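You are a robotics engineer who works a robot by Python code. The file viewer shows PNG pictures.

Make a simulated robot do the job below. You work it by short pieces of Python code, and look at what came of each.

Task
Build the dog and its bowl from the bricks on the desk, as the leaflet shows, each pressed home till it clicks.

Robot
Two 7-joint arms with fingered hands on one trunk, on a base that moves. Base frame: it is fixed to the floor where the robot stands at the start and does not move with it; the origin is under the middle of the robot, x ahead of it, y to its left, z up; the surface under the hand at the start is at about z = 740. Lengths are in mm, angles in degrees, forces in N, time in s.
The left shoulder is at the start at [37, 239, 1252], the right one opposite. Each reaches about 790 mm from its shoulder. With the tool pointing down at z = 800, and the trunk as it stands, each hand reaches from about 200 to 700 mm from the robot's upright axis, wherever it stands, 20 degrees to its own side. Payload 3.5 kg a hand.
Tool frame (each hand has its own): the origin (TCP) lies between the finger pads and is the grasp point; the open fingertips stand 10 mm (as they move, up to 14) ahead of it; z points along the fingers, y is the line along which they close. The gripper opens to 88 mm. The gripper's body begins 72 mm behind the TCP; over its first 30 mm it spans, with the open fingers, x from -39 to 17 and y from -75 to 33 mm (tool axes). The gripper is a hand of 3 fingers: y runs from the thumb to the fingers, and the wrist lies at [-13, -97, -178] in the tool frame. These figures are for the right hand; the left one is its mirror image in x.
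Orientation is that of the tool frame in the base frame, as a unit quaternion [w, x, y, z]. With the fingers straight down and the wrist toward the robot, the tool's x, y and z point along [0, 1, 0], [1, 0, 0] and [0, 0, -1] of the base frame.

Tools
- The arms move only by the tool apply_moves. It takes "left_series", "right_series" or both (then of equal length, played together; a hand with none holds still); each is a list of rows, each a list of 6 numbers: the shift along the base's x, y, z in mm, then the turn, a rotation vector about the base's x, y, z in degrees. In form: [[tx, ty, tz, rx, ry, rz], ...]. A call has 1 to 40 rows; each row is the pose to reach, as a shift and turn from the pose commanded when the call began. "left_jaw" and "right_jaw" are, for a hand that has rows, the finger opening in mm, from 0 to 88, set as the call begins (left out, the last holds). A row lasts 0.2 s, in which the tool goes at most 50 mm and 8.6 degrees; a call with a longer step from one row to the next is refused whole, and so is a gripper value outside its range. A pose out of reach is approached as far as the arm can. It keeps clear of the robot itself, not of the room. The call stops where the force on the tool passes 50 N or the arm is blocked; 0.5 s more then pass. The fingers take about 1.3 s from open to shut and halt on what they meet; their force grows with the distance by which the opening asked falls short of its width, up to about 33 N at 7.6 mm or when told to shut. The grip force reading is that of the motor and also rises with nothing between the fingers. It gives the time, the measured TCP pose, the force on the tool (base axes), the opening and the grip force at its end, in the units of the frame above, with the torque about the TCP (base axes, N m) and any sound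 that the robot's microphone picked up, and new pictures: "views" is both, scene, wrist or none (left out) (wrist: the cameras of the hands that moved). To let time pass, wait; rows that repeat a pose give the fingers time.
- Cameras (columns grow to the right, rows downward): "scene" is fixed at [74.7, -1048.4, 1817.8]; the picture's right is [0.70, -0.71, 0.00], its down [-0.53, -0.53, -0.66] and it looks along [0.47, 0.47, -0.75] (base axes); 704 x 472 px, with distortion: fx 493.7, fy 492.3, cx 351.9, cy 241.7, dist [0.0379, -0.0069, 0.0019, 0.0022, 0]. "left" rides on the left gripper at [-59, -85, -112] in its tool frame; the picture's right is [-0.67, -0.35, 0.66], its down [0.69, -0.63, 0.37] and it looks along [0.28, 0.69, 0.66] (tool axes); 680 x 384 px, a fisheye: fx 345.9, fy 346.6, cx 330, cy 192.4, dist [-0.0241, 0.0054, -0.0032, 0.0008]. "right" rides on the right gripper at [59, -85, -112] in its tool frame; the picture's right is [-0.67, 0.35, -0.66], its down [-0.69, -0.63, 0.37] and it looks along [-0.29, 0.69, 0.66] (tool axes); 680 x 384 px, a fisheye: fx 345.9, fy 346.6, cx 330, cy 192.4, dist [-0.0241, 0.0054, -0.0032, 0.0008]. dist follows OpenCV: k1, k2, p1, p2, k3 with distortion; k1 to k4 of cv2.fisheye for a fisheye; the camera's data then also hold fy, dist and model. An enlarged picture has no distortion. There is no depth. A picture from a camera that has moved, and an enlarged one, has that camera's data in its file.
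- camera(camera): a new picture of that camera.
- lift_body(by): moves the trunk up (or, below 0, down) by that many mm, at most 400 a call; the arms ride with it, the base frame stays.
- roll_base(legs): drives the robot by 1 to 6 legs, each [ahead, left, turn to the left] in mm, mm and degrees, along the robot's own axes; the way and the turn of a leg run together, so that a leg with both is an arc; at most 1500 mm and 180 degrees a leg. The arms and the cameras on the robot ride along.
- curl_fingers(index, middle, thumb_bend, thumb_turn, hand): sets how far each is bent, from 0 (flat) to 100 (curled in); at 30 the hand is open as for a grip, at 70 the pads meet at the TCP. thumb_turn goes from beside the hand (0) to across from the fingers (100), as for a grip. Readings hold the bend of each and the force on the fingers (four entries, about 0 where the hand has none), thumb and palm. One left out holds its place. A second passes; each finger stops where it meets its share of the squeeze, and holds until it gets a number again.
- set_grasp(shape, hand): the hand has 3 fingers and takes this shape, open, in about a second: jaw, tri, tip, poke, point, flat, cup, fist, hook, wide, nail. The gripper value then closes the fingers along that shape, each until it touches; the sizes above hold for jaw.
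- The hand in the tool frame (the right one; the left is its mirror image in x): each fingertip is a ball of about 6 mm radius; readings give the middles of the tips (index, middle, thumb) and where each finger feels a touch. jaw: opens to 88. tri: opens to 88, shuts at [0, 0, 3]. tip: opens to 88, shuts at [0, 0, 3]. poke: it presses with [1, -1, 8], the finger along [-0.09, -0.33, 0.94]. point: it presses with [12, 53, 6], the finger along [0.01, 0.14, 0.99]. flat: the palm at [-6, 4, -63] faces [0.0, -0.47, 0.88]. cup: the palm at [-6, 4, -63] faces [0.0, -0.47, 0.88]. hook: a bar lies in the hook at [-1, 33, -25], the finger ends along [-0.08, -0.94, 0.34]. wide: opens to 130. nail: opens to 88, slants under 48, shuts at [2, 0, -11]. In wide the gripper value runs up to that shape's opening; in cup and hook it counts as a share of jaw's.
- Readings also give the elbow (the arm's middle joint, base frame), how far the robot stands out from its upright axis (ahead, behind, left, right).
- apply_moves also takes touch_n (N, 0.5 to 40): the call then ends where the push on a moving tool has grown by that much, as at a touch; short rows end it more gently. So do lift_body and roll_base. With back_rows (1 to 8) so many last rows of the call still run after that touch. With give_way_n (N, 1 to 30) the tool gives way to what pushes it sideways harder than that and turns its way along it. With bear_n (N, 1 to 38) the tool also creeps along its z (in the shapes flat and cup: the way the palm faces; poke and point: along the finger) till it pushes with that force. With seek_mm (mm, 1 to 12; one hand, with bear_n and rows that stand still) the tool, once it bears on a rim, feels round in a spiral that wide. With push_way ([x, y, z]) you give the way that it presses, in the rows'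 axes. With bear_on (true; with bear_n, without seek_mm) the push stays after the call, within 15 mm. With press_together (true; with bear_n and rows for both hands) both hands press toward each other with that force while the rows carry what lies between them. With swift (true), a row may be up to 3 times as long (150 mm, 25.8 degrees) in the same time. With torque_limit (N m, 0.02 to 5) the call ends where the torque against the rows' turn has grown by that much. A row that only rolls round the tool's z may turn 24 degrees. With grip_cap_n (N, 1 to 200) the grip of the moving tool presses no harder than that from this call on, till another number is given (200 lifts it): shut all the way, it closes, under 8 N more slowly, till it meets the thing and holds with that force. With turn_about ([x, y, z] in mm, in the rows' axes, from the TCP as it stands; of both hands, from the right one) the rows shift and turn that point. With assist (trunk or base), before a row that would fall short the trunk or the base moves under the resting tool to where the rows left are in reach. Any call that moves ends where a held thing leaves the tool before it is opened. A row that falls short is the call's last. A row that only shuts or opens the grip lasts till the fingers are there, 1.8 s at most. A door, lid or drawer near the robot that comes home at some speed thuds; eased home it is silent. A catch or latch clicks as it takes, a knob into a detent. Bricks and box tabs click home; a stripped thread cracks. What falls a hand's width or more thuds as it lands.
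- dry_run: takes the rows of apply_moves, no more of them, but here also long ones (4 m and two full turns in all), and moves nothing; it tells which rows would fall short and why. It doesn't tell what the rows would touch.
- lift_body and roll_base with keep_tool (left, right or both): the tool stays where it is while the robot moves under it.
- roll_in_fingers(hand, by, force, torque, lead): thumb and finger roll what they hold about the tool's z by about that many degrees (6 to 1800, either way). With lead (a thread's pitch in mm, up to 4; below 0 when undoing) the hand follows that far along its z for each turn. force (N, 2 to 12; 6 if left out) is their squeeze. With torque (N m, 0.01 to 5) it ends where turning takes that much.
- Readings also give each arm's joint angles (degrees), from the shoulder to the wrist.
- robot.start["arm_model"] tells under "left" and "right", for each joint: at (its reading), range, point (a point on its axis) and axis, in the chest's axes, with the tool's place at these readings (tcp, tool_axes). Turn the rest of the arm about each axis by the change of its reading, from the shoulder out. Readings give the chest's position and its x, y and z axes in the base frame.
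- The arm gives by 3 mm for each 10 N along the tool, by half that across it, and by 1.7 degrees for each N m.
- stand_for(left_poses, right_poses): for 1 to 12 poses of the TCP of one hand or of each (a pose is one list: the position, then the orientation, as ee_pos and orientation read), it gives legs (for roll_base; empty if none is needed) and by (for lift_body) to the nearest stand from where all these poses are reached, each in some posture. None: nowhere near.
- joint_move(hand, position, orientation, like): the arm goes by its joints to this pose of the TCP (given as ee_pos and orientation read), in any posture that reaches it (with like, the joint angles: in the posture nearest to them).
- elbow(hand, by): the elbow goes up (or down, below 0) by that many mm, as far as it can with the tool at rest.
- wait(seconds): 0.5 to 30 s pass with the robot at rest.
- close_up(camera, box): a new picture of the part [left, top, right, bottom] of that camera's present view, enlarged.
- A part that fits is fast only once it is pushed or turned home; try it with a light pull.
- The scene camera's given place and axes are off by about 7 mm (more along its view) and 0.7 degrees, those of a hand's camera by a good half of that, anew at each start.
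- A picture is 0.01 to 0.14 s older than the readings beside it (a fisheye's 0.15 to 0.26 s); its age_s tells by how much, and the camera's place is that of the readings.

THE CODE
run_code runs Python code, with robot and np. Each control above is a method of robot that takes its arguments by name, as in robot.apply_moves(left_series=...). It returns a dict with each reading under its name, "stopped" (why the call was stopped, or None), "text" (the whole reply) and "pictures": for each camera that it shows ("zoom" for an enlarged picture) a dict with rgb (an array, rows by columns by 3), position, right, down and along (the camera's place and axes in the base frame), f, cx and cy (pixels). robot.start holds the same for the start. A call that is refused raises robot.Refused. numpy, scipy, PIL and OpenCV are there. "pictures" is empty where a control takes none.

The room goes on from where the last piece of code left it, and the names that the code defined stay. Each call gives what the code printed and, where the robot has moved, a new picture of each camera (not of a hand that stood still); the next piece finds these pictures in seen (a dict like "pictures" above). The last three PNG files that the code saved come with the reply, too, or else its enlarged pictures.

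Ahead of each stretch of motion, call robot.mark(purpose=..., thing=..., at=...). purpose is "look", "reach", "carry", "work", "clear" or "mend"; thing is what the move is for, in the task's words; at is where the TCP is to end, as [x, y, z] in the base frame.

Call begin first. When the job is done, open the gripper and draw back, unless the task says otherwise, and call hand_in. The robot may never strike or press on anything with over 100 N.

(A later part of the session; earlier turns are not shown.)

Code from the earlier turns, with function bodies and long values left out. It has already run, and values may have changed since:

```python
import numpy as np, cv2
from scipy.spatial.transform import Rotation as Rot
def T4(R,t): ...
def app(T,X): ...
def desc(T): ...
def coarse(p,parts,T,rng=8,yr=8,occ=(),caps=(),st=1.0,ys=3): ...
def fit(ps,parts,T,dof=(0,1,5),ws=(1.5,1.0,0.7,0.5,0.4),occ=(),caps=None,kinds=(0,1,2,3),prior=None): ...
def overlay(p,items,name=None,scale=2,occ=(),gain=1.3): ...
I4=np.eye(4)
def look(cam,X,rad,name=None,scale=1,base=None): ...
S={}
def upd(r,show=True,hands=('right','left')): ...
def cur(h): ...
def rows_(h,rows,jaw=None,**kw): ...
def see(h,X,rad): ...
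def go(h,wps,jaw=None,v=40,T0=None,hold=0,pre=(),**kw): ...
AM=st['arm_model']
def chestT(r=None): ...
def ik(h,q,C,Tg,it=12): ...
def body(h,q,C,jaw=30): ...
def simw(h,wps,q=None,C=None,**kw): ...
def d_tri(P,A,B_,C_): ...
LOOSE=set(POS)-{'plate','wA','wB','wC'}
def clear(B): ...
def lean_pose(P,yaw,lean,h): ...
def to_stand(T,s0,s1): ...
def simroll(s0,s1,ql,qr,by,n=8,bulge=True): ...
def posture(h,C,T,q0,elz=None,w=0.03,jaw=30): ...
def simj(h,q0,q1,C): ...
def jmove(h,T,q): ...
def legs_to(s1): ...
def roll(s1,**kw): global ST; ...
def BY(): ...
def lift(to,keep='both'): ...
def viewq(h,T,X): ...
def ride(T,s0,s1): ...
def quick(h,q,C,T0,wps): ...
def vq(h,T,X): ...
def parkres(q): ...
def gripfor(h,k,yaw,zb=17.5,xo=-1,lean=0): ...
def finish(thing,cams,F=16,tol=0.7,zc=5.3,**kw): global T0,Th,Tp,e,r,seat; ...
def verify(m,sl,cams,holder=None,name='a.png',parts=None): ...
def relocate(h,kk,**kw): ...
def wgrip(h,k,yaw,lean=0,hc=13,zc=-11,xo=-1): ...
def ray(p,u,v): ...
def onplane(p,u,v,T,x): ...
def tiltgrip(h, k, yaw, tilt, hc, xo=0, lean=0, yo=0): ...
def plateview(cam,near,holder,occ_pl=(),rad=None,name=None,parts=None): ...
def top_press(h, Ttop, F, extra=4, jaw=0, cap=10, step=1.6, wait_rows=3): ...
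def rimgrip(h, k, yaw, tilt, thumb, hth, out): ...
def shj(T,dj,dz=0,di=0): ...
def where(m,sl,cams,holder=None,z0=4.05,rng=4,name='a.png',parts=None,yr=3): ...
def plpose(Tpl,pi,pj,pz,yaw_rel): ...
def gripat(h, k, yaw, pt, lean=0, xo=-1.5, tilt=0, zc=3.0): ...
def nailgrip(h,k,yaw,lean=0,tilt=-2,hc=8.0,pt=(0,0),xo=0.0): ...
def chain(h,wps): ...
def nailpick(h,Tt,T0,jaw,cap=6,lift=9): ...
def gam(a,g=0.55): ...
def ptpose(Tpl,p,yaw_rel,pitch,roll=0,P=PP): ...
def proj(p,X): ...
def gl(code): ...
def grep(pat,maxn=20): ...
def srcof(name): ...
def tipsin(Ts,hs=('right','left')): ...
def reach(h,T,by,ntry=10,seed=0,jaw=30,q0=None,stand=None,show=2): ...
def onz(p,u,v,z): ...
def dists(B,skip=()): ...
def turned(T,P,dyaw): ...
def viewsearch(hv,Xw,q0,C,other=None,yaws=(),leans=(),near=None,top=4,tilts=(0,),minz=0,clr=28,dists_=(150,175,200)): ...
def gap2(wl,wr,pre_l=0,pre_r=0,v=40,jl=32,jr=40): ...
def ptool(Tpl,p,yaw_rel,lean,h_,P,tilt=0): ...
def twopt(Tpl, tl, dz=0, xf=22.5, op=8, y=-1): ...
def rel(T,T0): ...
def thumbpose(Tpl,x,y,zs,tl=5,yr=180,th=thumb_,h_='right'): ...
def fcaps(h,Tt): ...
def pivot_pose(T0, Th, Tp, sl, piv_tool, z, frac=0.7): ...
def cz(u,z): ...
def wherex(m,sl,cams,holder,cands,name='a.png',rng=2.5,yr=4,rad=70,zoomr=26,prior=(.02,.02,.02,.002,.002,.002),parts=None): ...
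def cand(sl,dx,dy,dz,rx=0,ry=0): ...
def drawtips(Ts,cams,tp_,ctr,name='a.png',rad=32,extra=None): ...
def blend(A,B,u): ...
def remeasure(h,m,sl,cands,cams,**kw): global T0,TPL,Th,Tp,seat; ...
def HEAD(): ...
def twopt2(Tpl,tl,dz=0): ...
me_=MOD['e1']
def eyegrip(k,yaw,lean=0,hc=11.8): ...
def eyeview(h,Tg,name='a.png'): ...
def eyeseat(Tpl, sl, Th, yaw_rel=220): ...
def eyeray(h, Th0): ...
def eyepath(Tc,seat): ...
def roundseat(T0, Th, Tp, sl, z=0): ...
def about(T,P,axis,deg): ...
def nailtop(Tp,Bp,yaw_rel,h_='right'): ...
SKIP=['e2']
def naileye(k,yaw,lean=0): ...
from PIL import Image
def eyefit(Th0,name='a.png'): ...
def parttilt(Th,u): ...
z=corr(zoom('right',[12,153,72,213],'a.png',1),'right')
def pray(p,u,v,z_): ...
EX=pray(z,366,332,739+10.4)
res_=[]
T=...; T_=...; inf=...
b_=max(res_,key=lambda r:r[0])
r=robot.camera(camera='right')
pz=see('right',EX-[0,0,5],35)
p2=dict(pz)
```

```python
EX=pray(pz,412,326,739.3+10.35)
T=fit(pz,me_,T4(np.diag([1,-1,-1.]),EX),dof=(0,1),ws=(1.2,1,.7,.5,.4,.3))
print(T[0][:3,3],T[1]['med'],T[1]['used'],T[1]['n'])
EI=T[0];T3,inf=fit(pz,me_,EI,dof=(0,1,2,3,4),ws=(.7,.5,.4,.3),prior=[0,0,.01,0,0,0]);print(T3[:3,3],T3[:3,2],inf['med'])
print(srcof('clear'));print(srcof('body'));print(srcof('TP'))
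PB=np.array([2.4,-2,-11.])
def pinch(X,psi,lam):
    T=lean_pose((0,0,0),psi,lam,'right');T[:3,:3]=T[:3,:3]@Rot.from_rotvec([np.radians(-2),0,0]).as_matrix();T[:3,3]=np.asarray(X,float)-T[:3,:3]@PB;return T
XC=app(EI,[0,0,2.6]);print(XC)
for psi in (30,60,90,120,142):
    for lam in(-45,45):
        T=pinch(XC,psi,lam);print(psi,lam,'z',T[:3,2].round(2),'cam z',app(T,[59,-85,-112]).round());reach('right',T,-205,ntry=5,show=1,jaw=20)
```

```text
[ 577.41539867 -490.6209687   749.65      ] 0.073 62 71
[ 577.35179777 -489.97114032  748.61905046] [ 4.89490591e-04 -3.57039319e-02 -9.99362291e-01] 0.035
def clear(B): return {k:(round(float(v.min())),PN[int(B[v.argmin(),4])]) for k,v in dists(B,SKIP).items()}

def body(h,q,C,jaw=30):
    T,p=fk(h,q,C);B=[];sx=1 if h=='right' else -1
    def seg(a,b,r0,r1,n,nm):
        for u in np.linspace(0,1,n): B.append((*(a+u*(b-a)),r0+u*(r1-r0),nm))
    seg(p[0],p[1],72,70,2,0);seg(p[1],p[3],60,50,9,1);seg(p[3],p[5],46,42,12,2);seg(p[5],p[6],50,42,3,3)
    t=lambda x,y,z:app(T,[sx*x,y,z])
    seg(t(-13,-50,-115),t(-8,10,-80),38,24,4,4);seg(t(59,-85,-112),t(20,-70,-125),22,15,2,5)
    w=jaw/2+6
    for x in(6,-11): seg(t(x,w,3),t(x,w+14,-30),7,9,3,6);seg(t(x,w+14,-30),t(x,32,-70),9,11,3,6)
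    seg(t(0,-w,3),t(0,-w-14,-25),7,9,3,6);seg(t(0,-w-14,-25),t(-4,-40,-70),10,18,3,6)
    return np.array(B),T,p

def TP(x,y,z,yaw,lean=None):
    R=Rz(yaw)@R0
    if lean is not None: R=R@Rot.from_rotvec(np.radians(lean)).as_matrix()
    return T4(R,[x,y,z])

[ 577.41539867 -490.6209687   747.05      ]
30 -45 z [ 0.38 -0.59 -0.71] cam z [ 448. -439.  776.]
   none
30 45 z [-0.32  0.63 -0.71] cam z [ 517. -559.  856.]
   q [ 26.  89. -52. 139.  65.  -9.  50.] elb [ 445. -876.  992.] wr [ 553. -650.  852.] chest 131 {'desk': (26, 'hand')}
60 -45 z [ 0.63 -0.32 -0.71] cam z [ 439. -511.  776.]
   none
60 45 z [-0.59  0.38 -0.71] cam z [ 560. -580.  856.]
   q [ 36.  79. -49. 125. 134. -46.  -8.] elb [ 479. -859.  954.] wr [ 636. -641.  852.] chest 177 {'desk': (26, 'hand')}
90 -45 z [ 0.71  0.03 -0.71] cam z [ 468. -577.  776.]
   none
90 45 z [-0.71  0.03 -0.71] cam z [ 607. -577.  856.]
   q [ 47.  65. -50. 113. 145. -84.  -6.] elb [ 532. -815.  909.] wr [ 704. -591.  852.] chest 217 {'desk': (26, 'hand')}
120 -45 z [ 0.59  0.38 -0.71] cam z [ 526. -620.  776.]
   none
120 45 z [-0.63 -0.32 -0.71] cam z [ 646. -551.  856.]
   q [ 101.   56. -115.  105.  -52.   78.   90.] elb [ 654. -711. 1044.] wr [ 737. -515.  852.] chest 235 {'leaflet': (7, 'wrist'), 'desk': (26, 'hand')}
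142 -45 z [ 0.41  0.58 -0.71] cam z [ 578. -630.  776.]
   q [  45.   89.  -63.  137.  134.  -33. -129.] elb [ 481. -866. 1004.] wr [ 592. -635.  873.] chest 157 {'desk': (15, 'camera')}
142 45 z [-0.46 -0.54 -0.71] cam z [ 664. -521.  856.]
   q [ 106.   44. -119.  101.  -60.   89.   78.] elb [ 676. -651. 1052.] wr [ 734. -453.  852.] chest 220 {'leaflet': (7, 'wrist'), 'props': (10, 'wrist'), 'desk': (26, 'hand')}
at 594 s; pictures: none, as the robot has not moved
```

```python
print(SKIP,LOOSE);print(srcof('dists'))
C=chestT();qs=np.array(S['right_joint angles'],float);print(qs)
lo_,hi_=np.array(AM['right']['range']).T
def sweep(X,psi,lams,q):
    out=[]
    for lam in lams:
        q,e_=ik('right',q,C,pinch(X,psi,lam),it=60)
        B=body('right',q,C,20)[0];cl=clear(B[B[:,4]<6]);Bl_=body('left',np.array(S['left_joint angles'],float),C,32)[0]
        g=(np.linalg.norm(Bl_[:,None,:3]-B[None,:,:3],axis=2)-Bl_[:,None,3]-B[None,:,3]).min()
        out.append((e_,min([v[0] for k,v in cl.items() if k!='desk']+[g]),np.minimum(q-lo_,hi_-q).min(),q.copy(),min(cl.items(),key=lambda kv:kv[1][0] if kv[0]!='desk' else 999)))
    return out
for X in [(577,-490),(540,-490),(560,-450),(530,-450),(560,-410),(600,-450)]:
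  for psi in (130,145,160,175):
    X3=np.r_[X,747.];q0=np.array([70,55,-60,115,134,-60,-60.])
    a=sweep(X3,psi,[0,-15,-30,-42],q0);b=sweep(X3,psi,[0,15,30,45],q0)
    print(X,psi,'-42:',round(a[-1][0],1),round(min(o[1] for o in a)),round(a[-1][2]),' +45:',round(b[-1][0],1),round(min(o[1] for o in b)),round(b[-1][2]),b[-1][4],a[-1][3].round(),b[-1][3].round())
```

```text
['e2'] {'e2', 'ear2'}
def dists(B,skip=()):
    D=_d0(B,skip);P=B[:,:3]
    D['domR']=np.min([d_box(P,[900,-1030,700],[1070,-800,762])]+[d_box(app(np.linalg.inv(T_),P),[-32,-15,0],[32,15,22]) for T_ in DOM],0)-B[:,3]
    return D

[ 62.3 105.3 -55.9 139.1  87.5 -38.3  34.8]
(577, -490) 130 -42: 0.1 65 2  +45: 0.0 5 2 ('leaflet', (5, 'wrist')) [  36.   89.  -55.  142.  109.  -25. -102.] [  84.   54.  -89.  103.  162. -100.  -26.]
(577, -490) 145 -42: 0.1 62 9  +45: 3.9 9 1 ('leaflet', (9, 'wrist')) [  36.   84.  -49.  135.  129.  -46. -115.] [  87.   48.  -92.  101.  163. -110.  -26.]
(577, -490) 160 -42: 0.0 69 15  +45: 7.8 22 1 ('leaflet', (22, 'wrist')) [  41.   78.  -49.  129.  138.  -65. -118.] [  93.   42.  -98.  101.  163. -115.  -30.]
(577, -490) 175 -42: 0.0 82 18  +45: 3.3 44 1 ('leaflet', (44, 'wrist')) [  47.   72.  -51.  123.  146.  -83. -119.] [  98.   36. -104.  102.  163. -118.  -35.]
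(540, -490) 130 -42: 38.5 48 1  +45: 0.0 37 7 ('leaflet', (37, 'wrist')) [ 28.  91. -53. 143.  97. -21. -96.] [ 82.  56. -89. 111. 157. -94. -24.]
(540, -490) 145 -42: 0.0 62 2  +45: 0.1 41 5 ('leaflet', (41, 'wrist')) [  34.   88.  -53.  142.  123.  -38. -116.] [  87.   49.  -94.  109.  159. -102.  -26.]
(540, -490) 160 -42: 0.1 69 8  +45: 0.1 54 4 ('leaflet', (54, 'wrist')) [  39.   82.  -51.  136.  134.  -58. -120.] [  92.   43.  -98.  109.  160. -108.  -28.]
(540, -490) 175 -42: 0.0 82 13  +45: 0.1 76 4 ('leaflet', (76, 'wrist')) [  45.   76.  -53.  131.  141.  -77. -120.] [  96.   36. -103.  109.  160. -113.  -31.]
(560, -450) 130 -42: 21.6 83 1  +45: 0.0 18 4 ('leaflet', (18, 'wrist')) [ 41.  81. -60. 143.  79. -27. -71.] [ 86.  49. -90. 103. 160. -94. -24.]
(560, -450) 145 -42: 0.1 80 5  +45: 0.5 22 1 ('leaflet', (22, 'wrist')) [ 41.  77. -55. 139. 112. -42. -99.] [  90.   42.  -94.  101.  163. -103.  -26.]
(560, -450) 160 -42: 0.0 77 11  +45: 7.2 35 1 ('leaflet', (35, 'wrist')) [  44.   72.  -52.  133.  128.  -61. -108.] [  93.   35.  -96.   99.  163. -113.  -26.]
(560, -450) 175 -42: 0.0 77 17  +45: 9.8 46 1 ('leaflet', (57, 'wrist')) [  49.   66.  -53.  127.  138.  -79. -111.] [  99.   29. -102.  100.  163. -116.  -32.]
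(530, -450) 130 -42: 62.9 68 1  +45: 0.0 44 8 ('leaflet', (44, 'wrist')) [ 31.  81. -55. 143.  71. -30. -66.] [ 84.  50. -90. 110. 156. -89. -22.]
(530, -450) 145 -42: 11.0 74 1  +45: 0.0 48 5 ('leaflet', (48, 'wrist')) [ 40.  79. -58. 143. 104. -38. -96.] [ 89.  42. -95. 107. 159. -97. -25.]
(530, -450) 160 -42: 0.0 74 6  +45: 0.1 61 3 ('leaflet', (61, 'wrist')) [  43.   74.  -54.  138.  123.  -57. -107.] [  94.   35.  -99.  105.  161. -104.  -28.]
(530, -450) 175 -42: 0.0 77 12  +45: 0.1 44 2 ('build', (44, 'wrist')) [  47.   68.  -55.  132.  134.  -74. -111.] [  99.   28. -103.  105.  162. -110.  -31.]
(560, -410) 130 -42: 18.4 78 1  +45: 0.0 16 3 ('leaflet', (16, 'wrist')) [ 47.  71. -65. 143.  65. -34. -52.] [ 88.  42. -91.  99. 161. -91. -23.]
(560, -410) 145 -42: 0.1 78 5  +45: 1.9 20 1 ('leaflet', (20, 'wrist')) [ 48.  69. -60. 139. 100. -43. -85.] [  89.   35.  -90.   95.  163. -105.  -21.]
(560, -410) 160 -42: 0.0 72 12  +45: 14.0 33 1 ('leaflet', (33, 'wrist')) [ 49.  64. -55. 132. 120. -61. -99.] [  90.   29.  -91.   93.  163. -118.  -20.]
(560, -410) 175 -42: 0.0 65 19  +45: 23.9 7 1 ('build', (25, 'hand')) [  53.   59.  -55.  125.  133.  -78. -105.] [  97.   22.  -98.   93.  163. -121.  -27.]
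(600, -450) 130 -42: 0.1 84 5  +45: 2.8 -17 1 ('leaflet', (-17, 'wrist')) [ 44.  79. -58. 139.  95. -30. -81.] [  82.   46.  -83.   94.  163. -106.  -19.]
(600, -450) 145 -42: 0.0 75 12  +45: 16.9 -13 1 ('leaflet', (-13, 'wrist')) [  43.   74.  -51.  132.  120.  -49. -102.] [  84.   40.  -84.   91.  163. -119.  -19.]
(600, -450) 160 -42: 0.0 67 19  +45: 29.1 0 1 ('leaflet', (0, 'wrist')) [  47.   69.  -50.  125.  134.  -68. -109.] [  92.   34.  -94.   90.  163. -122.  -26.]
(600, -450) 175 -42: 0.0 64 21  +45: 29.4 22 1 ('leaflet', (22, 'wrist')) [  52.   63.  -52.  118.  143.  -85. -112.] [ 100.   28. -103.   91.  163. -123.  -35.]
at 594 s; pictures: none, as the robot has not moved
```

```python
robot.mark(purpose='mend',thing='second eye',at=[577.,-490.,747.])
upd(robot.set_grasp(shape='tip',hand='right'),hands=('right',))
print(S['right_fingertips'],S['left_fingertips'])
PB=np.array([1.8,-0.5,2.8])
def pinch(X,psi,lam,tilt=-2):
    T=lean_pose((0,0,0),psi,lam,'right');T[:3,:3]=T[:3,:3]@Rot.from_rotvec([np.radians(tilt),0,0]).as_matrix();T[:3,3]=np.asarray(X,float)-T[:3,:3]@PB;return T
XC=np.array([577.4,-490.4,746.5]);X2=np.array([545.,-480.,747.])
T0=cur('right')
wa=[pinch([620,-530,815],105,-8),pinch(XC+[0,0,45],145,-36),pinch(XC+[0,0,20],152,-43)]
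q,_,_=simw('right',wa)
wb=[pinch(XC,152,-43),pinch(XC+[0,0,12],152,-35),pinch(X2+[0,0,12],152,35),pinch(X2,152,45),pinch(X2,152,-30),pinch(X2+[0,0,4],152,35)]
for w_ in wb:
    q,_,_=simw('right',[w_],q=q)
chain('right',wa+wb)
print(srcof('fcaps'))
```

```text
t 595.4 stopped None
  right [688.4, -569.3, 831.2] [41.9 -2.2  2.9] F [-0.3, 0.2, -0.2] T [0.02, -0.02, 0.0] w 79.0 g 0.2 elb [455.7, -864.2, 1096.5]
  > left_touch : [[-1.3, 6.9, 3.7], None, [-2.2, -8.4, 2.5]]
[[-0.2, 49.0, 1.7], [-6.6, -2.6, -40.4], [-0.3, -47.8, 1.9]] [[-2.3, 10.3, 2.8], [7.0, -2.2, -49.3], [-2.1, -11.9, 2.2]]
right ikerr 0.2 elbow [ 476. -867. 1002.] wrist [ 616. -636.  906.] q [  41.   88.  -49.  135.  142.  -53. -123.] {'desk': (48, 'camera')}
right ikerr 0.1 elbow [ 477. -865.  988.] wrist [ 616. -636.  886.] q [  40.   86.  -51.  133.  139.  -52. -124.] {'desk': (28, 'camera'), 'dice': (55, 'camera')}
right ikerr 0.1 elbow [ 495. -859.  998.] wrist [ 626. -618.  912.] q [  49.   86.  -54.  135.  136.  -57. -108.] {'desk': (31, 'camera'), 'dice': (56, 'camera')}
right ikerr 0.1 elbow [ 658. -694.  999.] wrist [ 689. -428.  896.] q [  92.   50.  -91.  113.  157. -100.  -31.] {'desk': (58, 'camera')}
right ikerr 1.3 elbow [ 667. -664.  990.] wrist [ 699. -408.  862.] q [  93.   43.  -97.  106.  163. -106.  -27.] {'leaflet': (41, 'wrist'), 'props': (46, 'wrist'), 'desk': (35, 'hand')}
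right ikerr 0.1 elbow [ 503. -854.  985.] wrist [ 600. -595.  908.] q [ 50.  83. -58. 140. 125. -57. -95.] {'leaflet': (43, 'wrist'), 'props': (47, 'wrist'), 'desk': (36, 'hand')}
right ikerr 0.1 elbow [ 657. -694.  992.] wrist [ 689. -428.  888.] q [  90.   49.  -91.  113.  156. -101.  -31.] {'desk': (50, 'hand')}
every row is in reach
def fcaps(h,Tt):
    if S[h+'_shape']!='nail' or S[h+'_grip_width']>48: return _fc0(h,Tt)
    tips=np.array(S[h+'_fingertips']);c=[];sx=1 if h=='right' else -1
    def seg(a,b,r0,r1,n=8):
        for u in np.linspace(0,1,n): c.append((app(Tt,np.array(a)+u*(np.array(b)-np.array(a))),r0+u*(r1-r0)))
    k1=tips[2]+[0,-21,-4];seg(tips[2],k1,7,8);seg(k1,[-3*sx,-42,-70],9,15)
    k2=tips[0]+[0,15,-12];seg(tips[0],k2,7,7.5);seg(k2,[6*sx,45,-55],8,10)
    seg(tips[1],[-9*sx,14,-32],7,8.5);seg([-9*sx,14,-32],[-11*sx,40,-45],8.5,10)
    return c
at 595 s; pictures: scene, right
```

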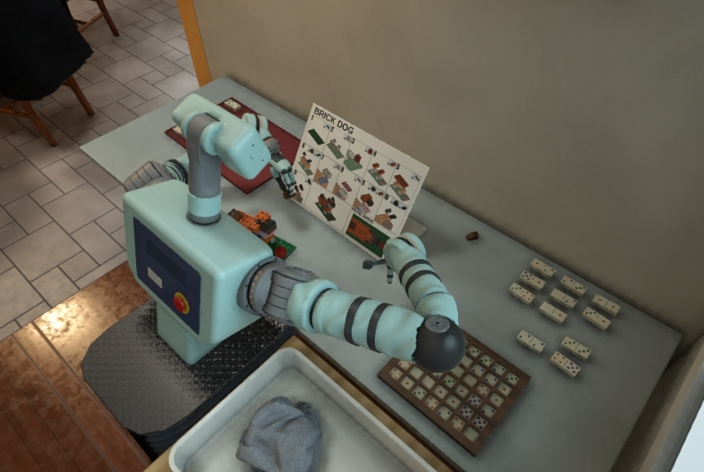

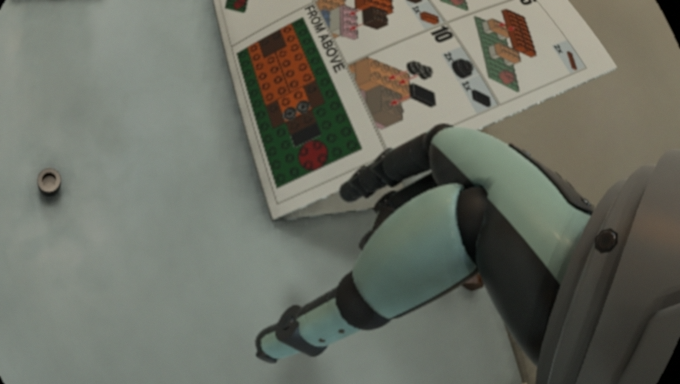

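```python
PB=np.array([2.0,-0.8,2.4])
wa=[pinch([620,-530,815],105,-10),pinch(XC+[0,0,45],145,-40),pinch(XC+[0,0,18],152,-48)]
q,_,_=simw('right',wa);simw('right',[pinch(XC,152,-48)],q=q)
go('right',wa,jaw=30,v=40,hold=2)
def eyeat(W0,name='a.png',dof=(0,1,2),prior=None,rad=22,rng=3):
    p=see('right',app(W0,[0,0,4]),rad)
    T=coarse(p,[(me_,I4)],W0,rng=rng,yr=0,ys=1,caps=p['caps'],st=0.5)
    T,inf=fit(p,me_,T,dof=dof,ws=(1.5,1.2,1,.7,.5,.4,.3),prior=prior)
    Th_=np.linalg.inv(p['tool'])@T;c=app(T,[0,0,3.15]);tips=app(p['tool'],np.array(S['right_fingertips'])[[0,2]])
    print('eye centre',c.round(2),'axis',T[:3,2].round(2),'in tool',app(Th_,[0,0,3.15]).round(2),inf['med'],inf['used'],inf['n'],'tips',tips.round(1).tolist(),'mid-centre',(tips.mean(0)-c).round(2))
    p2=dict(p);p2['rgb']=gam(p['rgb'],.55).copy()
    for X_ in tips:
        u=proj(p,X_);cv2.circle(p2['rgb'],(int(u[0]),int(u[1])),int(6.3*p['f']/((X_-p['position'])@p['along'])),(255,255,0),1)
    overlay(p2,[(me_,T)],name,1);return T,p
W,p=eyeat(EI,rad=32)
```

```text
right ikerr 0.2 elbow [ 468. -870. 1002.] wrist [ 611. -646.  894.] q [  38.   89.  -49.  135.  146.  -50. -133.] {'desk': (36, 'camera'), 'dice': (54, 'camera')}
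right ikerr 0.1 elbow [ 469. -869.  988.] wrist [ 611. -646.  876.] q [  37.   87.  -50.  133.  143.  -50. -135.] {'desk': (18, 'camera'), 'dice': (51, 'camera')}
t 599.7 stopped None
  right [577.6, -490.6, 767.1] [153.9  -1.1 -48.4] F [0.2, -0.1, -0.4] T [0.0, -0.01, 0.02] w 29.8 g 0.1 elb [462.1, -871.3, 1002.2]
  > left_mean force : [-0.27, 0.48, -0.34]
  > left_touch : [[-2.1, 7.3, 3.0], None, [-1.7, -8.1, 2.1]]
  > right_mean force : [0.29, -0.04, -0.54]
  > right joints allow a turn about the tool's z of : [120.0, -40.0]
eye centre [ 577.56 -487.48  747.58] axis [ 0.  0. -1.] in tool [14.35  1.06 14.15] 0.06 84 85 tips [[560.7, -478.5, 766.1], [598.1, -495.5, 764.7]] mid-centre [ 1.87  0.51 17.83]
at 600 s; pictures: scene, right, a.png
```

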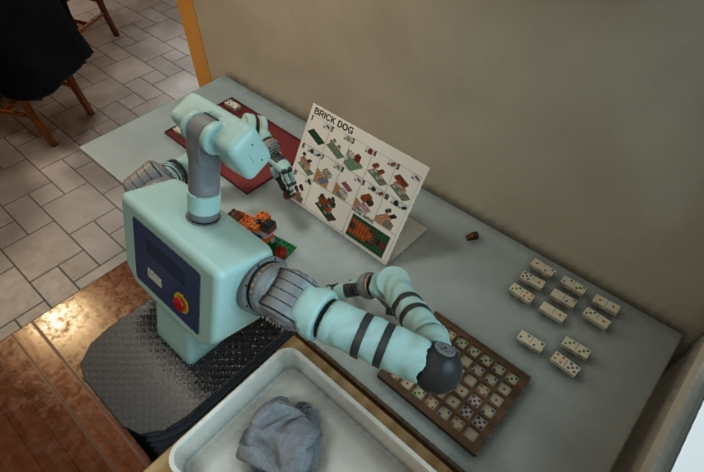

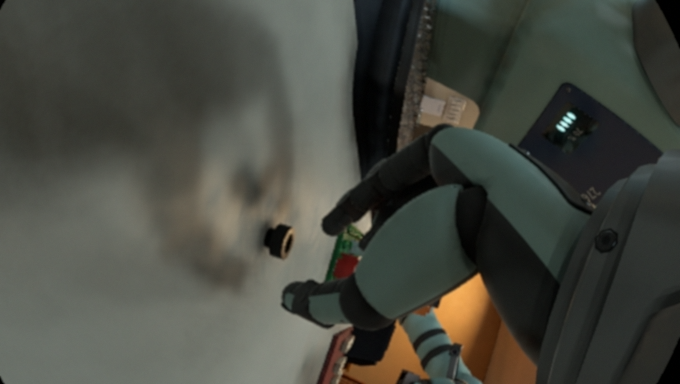

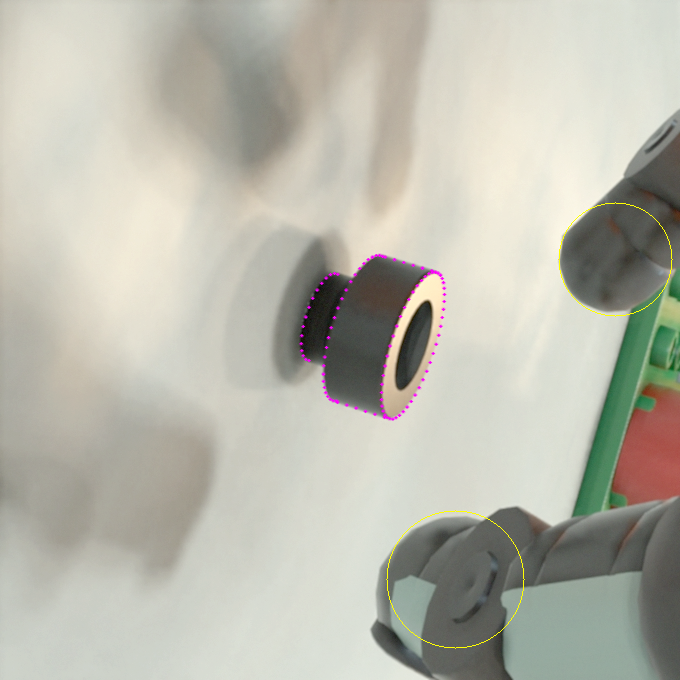

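```python
rows_('right',[[-0.8,-0.7,-4],[-1.6,-1.5,-9],[-1.8,-1.7,-13],[-1.8,-1.7,-15.5],[-1.8,-1.7,-16.8],[-1.8,-1.7,-16.8]],jaw=25,touch_n=2.5)
W,p=eyeat(W,rad=26)
```

```text
t 601.1 stopped None
  right [575.0, -492.2, 749.4] [153.7  -1.2 -48.4] F [0.6, 0.0, -0.2] T [-0.01, -0.01, 0.0] w 23.1 g 0.2 elb [461.5, -869.4, 990.4]
  > left_touch : [[-1.7, 7.5, 3.6], None, [-1.5, -7.9, 1.6]]
  > right joints allow a turn about the tool's z of : [130.0, -50.0]
eye centre [ 578.67 -487.94  747.02] axis [ 0.  0. -1.] in tool [0.27 0.2  4.81] 0.048 70 71 tips [[561.6, -480.5, 747.6], [594.8, -498.9, 748.7]] mid-centre [-0.45 -1.74  1.11]
at 601 s; pictures: scene, right, a.png
```

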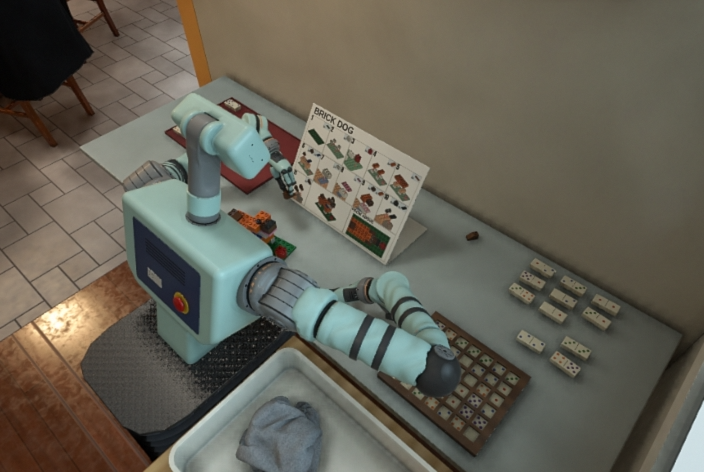

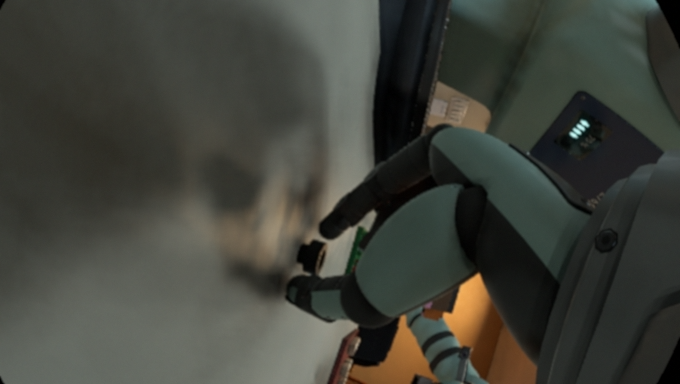

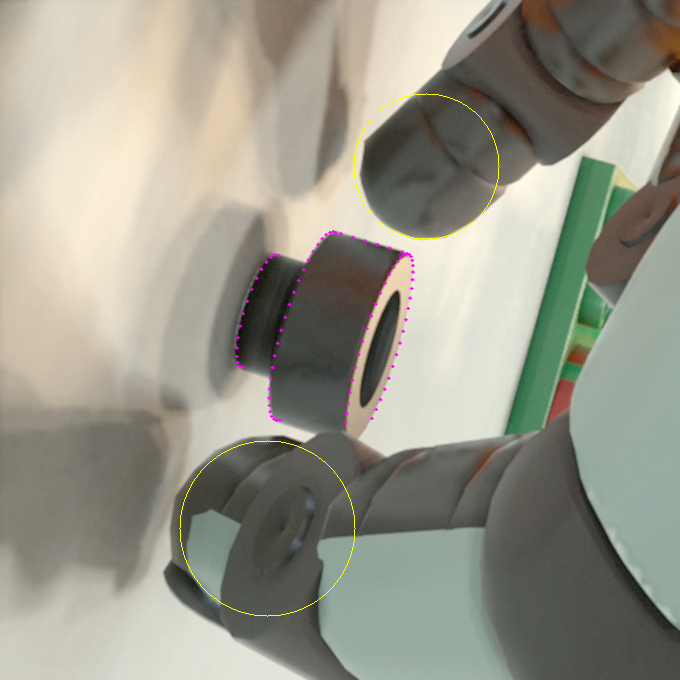

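```python
rows_('right',[[0,0.4,-0.3]]*2,jaw=0,grip_cap_n=5)
W,p=eyeat(W,rad=24,dof=(0,1,2,3,4),prior=[0,0,0,.001,.001,0],rng=2);print(S['right_fingertips'])
```

```text
t 602.6 stopped None
  right [575.1, -491.7, 749.0] [153.7  -1.2 -48.4] F [-0.1, 0.3, -0.4] T [0.0, 0.0, 0.0] w 10.1 g 5.4 elb [460.8, -868.8, 992.2]
  > left_touch : [[-2.4, 7.7, 3.1], None, [-2.4, -7.8, 1.5]]
  > right_touch : [[0.1, 6.3, 3.6], None, [0.2, -9.3, 3.5]]
  > right joints allow a turn about the tool's z of : [130.0, -50.0]
eye centre [ 578.17 -485.31  745.65] axis [ 0.   -0.04 -1.  ] in tool [-0.54  0.87  6.06] 0.021 35 36 tips [[569.4, -482.9, 746.5], [589.7, -494.4, 747.6]] mid-centre [ 1.38 -3.3   1.39]
[[0.1, 9.8, 4.4], [-6.6, -3.0, -44.5], [-0.2, -13.4, 2.3]]
at 603 s; pictures: scene, right, a.png
```

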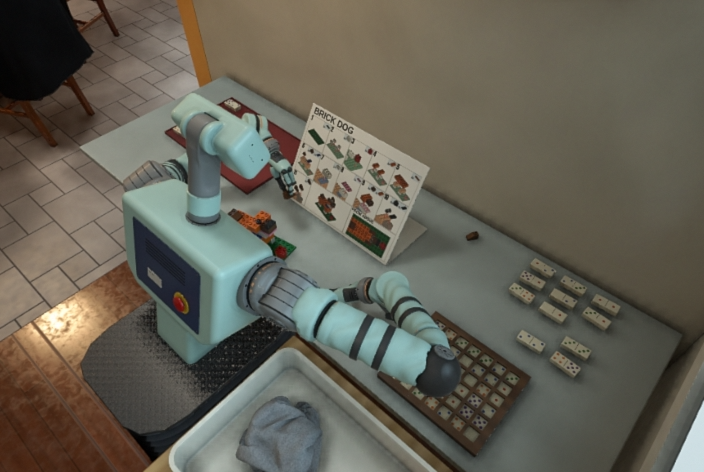

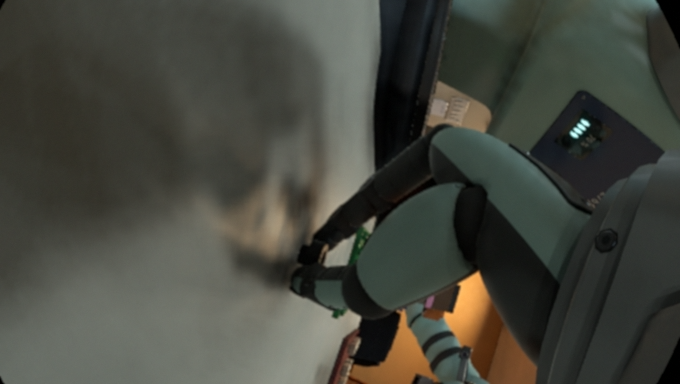

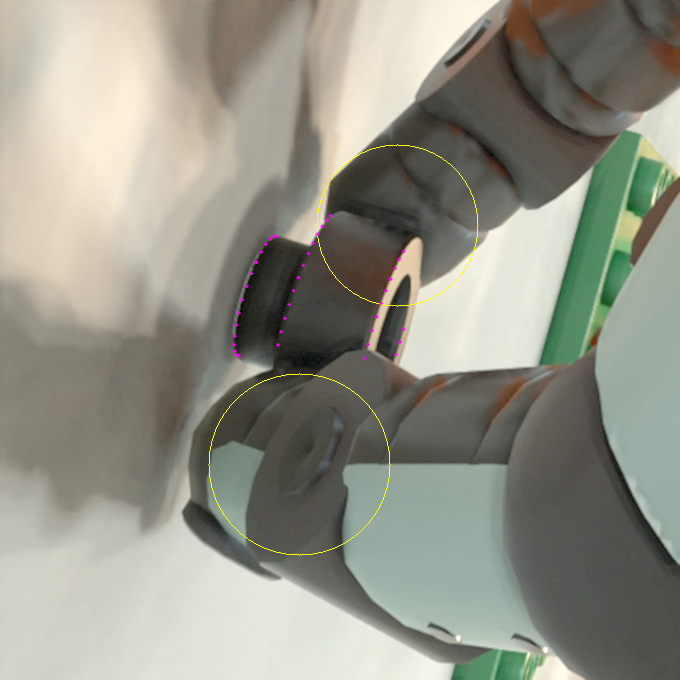

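```python
PB=np.array([0.15,-1.5,3.55]);T0=cur('right');X1=app(T0,PB);print(X1)
def swing(T,X,dlam):
    # the tool turned about its own y by dlam, with the pinch point at X
    R_=T[:3,:3]@Rot.from_rotvec([0,np.radians(dlam),0]).as_matrix();return T4(R_,np.asarray(X,float)-R_@PB)
X2=np.array([547.,-481.,X1[2]+0.5])
wb=[swing(T0,X1+[-2,1,9],6),swing(T0,(X1+X2)/2+[0,0,13],45),swing(T0,X2+[2,0,9],85),swing(T0,X2+[0,0,4],91)]
simw('right',wb);print(wb[-1][:3,1])
go('right',wb,v=32,hold=1)
Wn=cur('right')@np.linalg.inv(p['tool'])@W
W,p=eyeat(Wn,rad=26,dof=(0,1,2,3,4),prior=[.02,.02,.02,.001,.001,0],rng=1.5);print(S['right_fingertips'])
```

```text
[ 577.53047274 -490.0526976   746.49916073]
right ikerr 0.1 elbow [ 669. -663.  999.] wrist [ 693. -406.  874.] q [  94.   44.  -97.  108.  162. -105.  -29.] {'leaflet': (51, 'wrist'), 'props': (57, 'wrist'), 'desk': (23, 'camera'), 'dice': (50, 'camera')}
[-0.89644194  0.44270118  0.02018723]
t 606.0 stopped None
  right [547.4, -477.3, 754.3] [153.6  -1.3  43. ] F [1.0, -1.2, -0.8] T [-0.03, 0.02, 0.03] w 11.0 g 5.3 elb [666.8, -663.9, 1000.1]
  > left_touch : [[-1.5, 6.2, 2.9], None, [-3.0, -7.9, 2.3]]
  > right_touch : [[-0.1, 6.1, 3.4], None, [0.9, -8.5, 2.2]]
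  > right joints allow a turn about the tool's z of : [160.0, 0.0]
eye centre [ 547.15 -479.42  751.21] axis [-0.43 -0.9   0.06] in tool [0.54 0.11 4.87] 0.032 36 37 tips [[538.8, -474.5, 751.5], [560.0, -485.1, 753.4]] mid-centre [ 2.24 -0.41  1.23]
[[0.1, 9.8, 4.4], [-6.9, -1.2, -47.1], [1.8, -13.9, 2.6]]
at 606 s; pictures: scene, right, a.png
```

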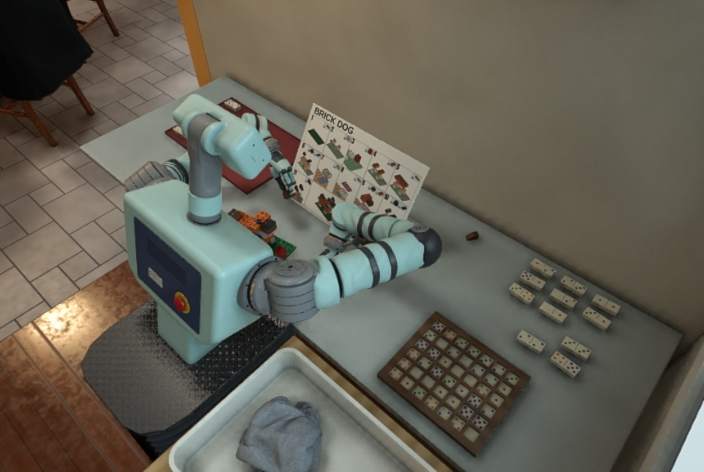

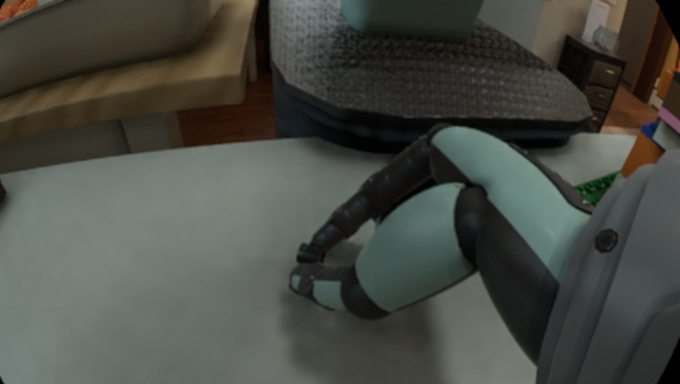

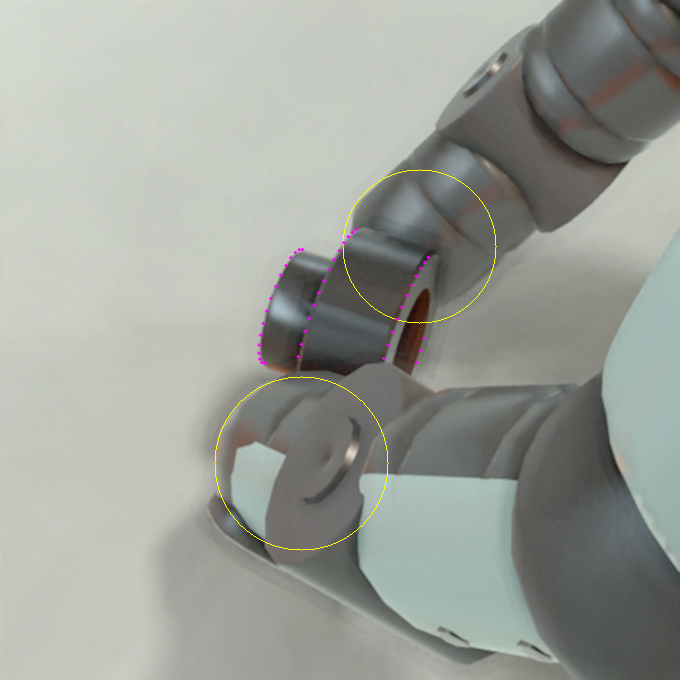

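```python
rows_('right',[[0,0,-1.5],[0,0,-3],[0,0,-4],[0,0,-5],[0,0,-6],[0,0,-7],[0,0,-8]],touch_n=1.5)
Wn=cur('right')@np.linalg.inv(p['tool'])@W
rows_('right',[[0,0,0]]*3,jaw=22)
W,p=eyeat(Wn,rad=26,dof=(0,1,2,3,4,5),prior=[.01,.01,.01,.001,.001,.001],rng=3);print(S['right_fingertips'])
```

```text
t 607.5 stopped stopped in row 5 (right hand): the force on the tool changed by as much as was asked; the commanded pose now lies on the row's line, as far along as the tool got
  right [547.2, -477.0, 751.1] [153.6  -1.2  42.6] F [-0.4, 0.2, 1.3] T [0.01, -0.02, -0.02] w 9.4 g 5.1 elb [668.9, -663.2, 995.7]
  > left_touch : [[-1.7, 7.0, 2.8], None, [-2.8, -8.4, 1.5]]
  > right_touch : [[0.6, 6.2, 3.9], None, [0.0, -10.9, 5.0]]
  > right joints allow a turn about the tool's z of : [160.0, 0.0]
  > stopped in row 5 (right hand) : the force on the tool changed by as much as was asked; the commanded pose now lies on the row's line, as far along as the tool got
t 610.0 stopped None
  right [547.1, -477.9, 751.1] [153.6  -1.2  42.6] F [0.7, -0.2, 2.1] T [-0.02, -0.03, 0.01] w 21.9 g 0.1 elb [668.0, -665.2, 995.9]
  > left_mean force : [0.11, 0.15, -0.17]
  > left_touch : [[-1.7, 7.6, 3.2], None, [-1.8, -8.7, 1.8]]
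  > right_mean force : [-0.12, 0.04, 0.76]
  > right_touch : [None, None, [-4.7, -20.9, 9.6]]
  > right joints allow a turn about the tool's z of : [160.0, 0.0]
eye centre [ 546.01 -479.31  746.  ] axis [-0.42 -0.91  0.03] in tool [-1.12  0.29  6.28] 0.081 68 72 tips [[531.3, -471.1, 749.2], [564.6, -487.0, 748.2]] mid-centre [1.91 0.24 2.7 ]
[[0.2, 17.2, 3.7], [-6.5, -3.0, -39.8], [-0.3, -19.7, 3.4]]
at 610 s; pictures: scene, right, a.png
```

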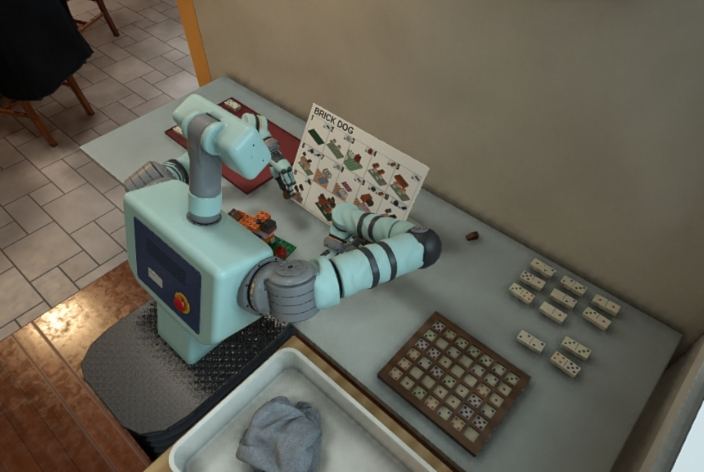

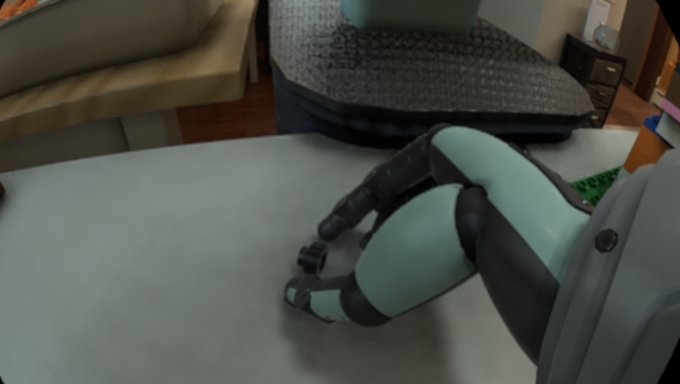

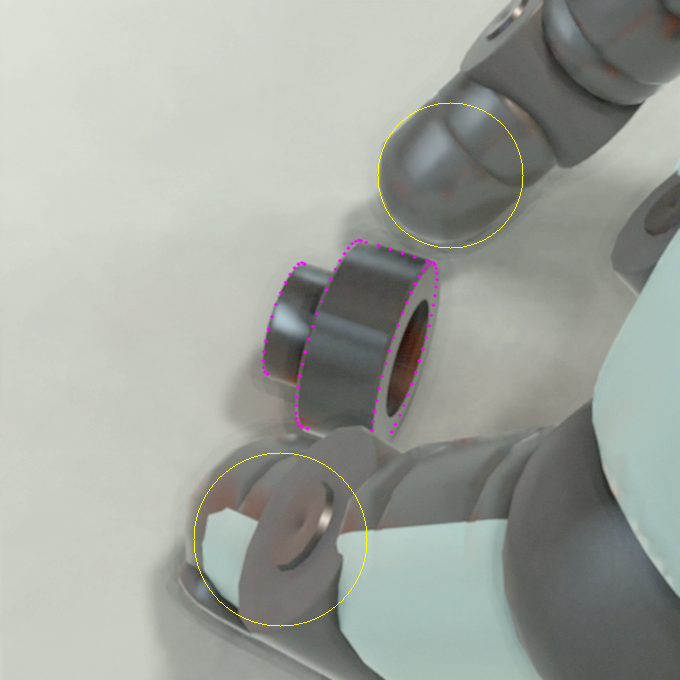

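```python
c=app(W,[0,0,3.15]);c=c+(p['position']-c)*(748.4-c[2])/(p['position'][2]-c[2]);print(c)
Tn=p['tool'];print(desc(Tn),desc(cur('right')))
PB=np.array([0.0,-1.3,3.55])
wc=[swing(Tn,c+[0,0,3],-12),swing(Tn,c+[0,0,3],-62),swing(Tn,c+[0,0,0.8],-75)]
simw('right',wc)
go('right',wc,v=38,T0=Tn,hold=2)
Wc=W.copy();Wc[:3,3]+=c-app(W,[0,0,3.15])
W,p=eyeat(Wc,rad=26,dof=(0,1,2,3,4,5),prior=[.01,.01,.01,.001,.001,.001],rng=3);print(S['right_fingertips'],p['position'])
```

```text
[ 547.84193377 -479.45649111  748.4       ]
[547.91, -476.42, 751.37, -115.3, -42.68, 178.29] [547.1, -477.9, 751.1, -115.32, -42.59, 178.36]
right ikerr 0.2 elbow [ 499. -857.  992.] wrist [ 598. -601.  907.] q [  49.   85.  -58.  141.  126.  -54. -100.] {'leaflet': (54, 'wrist'), 'props': (58, 'wrist'), 'desk': (44, 'hand')}
t 613.6 stopped None
  right [544.3, -481.6, 749.7] [153.4  -0.9 -32.2] F [-0.7, -0.8, 1.1] T [0.0, -0.03, -0.02] w 20.9 g 0.0 elb [490.5, -857.2, 992.2]
  > left_mean force : [0.09, -0.01, -0.1]
  > left_touch : [[-1.7, 6.2, 2.6], None, [-2.0, -8.4, 1.5]]
  > right_mean force : [0.06, -0.32, 1.07]
  > right_touch : [None, None, [3.3, -20.7, 10.3]]
  > right joints allow a turn about the tool's z of : [60.0, -40.0]
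eye centre [ 551.32 -483.79  750.22] axis [-0.47 -0.88 -0.01] in tool [ 0.94 -4.86  0.  ] 0.064 81 97 tips [[532.7, -471.6, 747.8], [564.0, -488.1, 747.8]] mid-centre [-2.96  3.92 -2.39]
[[0.2, 17.2, 3.7], [-6.5, -3.0, -39.8], [0.6, -18.2, 2.8]] [ 576.38131725 -617.44024637  812.15822632]
at 614 s; pictures: scene, right, a.png
```

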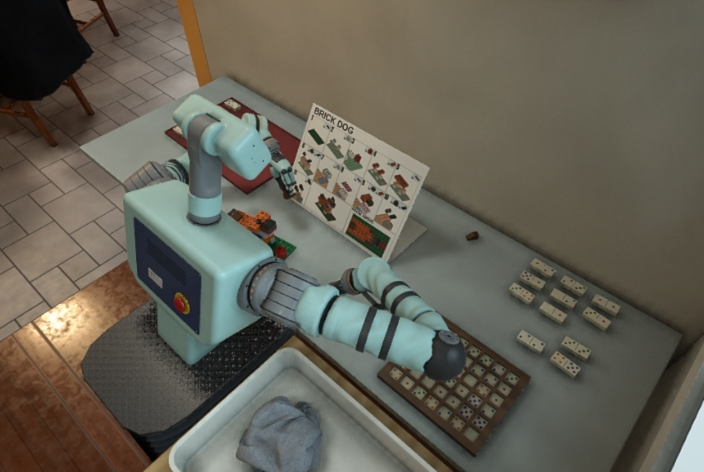

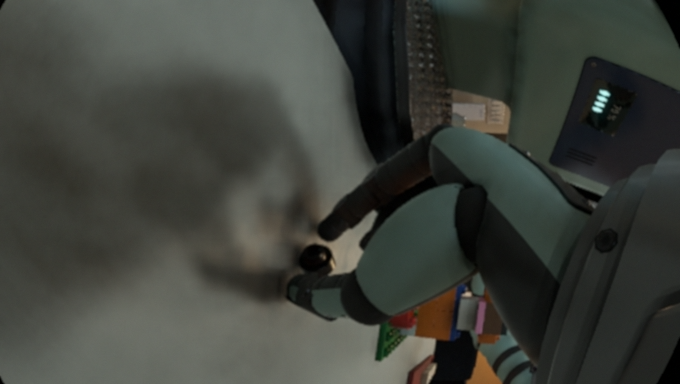

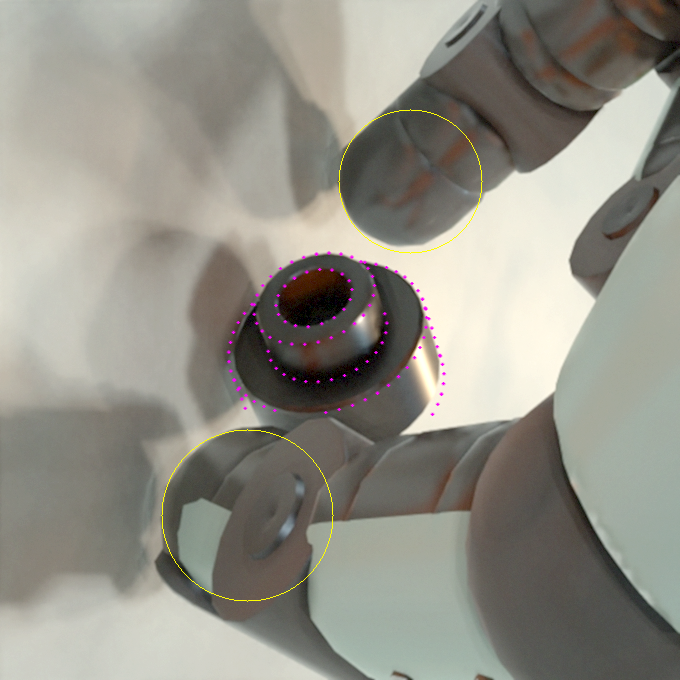

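```python
p=see('right',app(W,[0,0,4]),18)
for t in (0,3,6,9):
    W0=W.copy();d_=W[:3,3]-p['position'];W0[:3,3]+=t*d_/np.linalg.norm(d_)
    T,inf=fit(p,me_,W0,dof=range(6),ws=(.8,.6,.5,.4,.3,.25),prior=[.001,.001,.001,.001,.001,.001])
    c=app(T,[0,0,3.15]);tips=app(p['tool'],np.array(S['right_fingertips'])[[0,2]]);o=tips.mean(0)-c
    print(t,c.round(2),T[:3,2].round(2),inf['med'],inf['used'],inf['n'],o.round(2),'axial',round(o@T[:3,2],2))
p2=dict(p);p2['rgb']=gam(p['rgb'],.5);overlay(p2,[(me_,T)],'a.png',1)
ps=look('scene',c,30,'b.png')
```

```text
0 [ 551.01 -482.31  749.52] [-0.47 -0.88 -0.  ] 0.052 79 97 [-2.64  2.45 -1.69] axial -0.9
3 [ 551.25 -483.28  749.99] [-0.48 -0.88 -0.01] 0.048 76 96 [-2.88  3.42 -2.16] axial -1.61
6 [ 551.1  -482.65  749.68] [-0.48 -0.88 -0.  ] 0.053 81 96 [-2.74  2.79 -1.85] axial -1.13
9 [ 551.14 -482.84  749.79] [-0.48 -0.88 -0.01] 0.039 76 96 [-2.77  2.98 -1.96] axial -1.28
at 614 s; pictures: a.png, b.png
```

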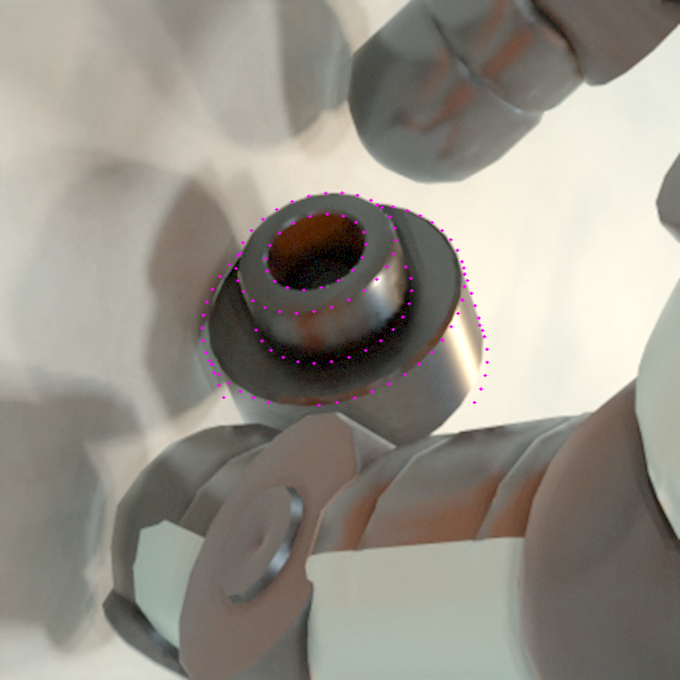

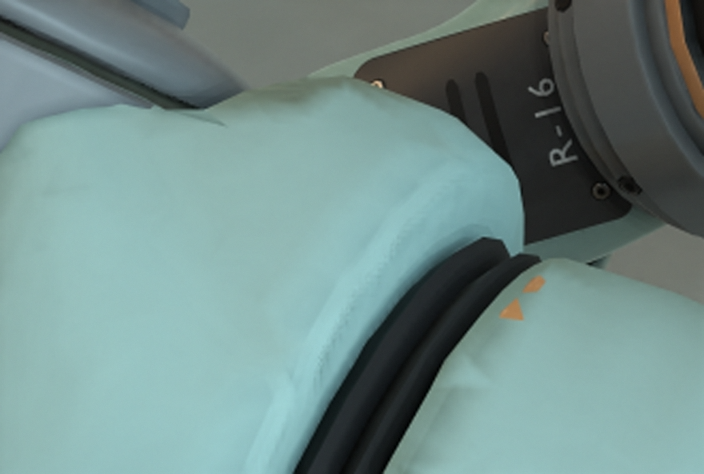

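```python
rows_('right',[[0.9,0.5,0.4]]*2,jaw=0,grip_cap_n=5)
W,p=eyeat(T,rad=22,dof=range(6),prior=[.01,.01,.01,.001,.001,.001],rng=3);print(S['right_fingertips'])
```

```text
t 614.5 stopped None
  right [546.9, -480.8, 750.4] [153.5  -1.  -32.3] F [-0.1, 0.3, 0.8] T [0.0, 0.0, -0.02] w 10.9 g 4.8 elb [491.7, -857.3, 992.0]
  > left_touch : [[-0.9, 6.5, 3.5], None, [-1.8, -8.3, 2.6]]
  > right_touch : [[0.5, 6.5, 2.4], None, [-0.2, -9.9, 3.1]]
  > right joints allow a turn about the tool's z of : [60.0, -40.0]
eye centre [ 552.01 -484.69  750.36] axis [-0.48 -0.88 -0.01] in tool [ 1.6  -5.3  -0.36] 0.039 71 85 tips [[540.8, -475.2, 747.4], [561.9, -487.0, 749.4]] mid-centre [-0.65  3.59 -1.97]
[[0.4, 8.9, 4.2], [-7.4, -3.5, -40.7], [0.0, -15.2, 1.6]]
at 614 s; pictures: scene, right, a.png
```

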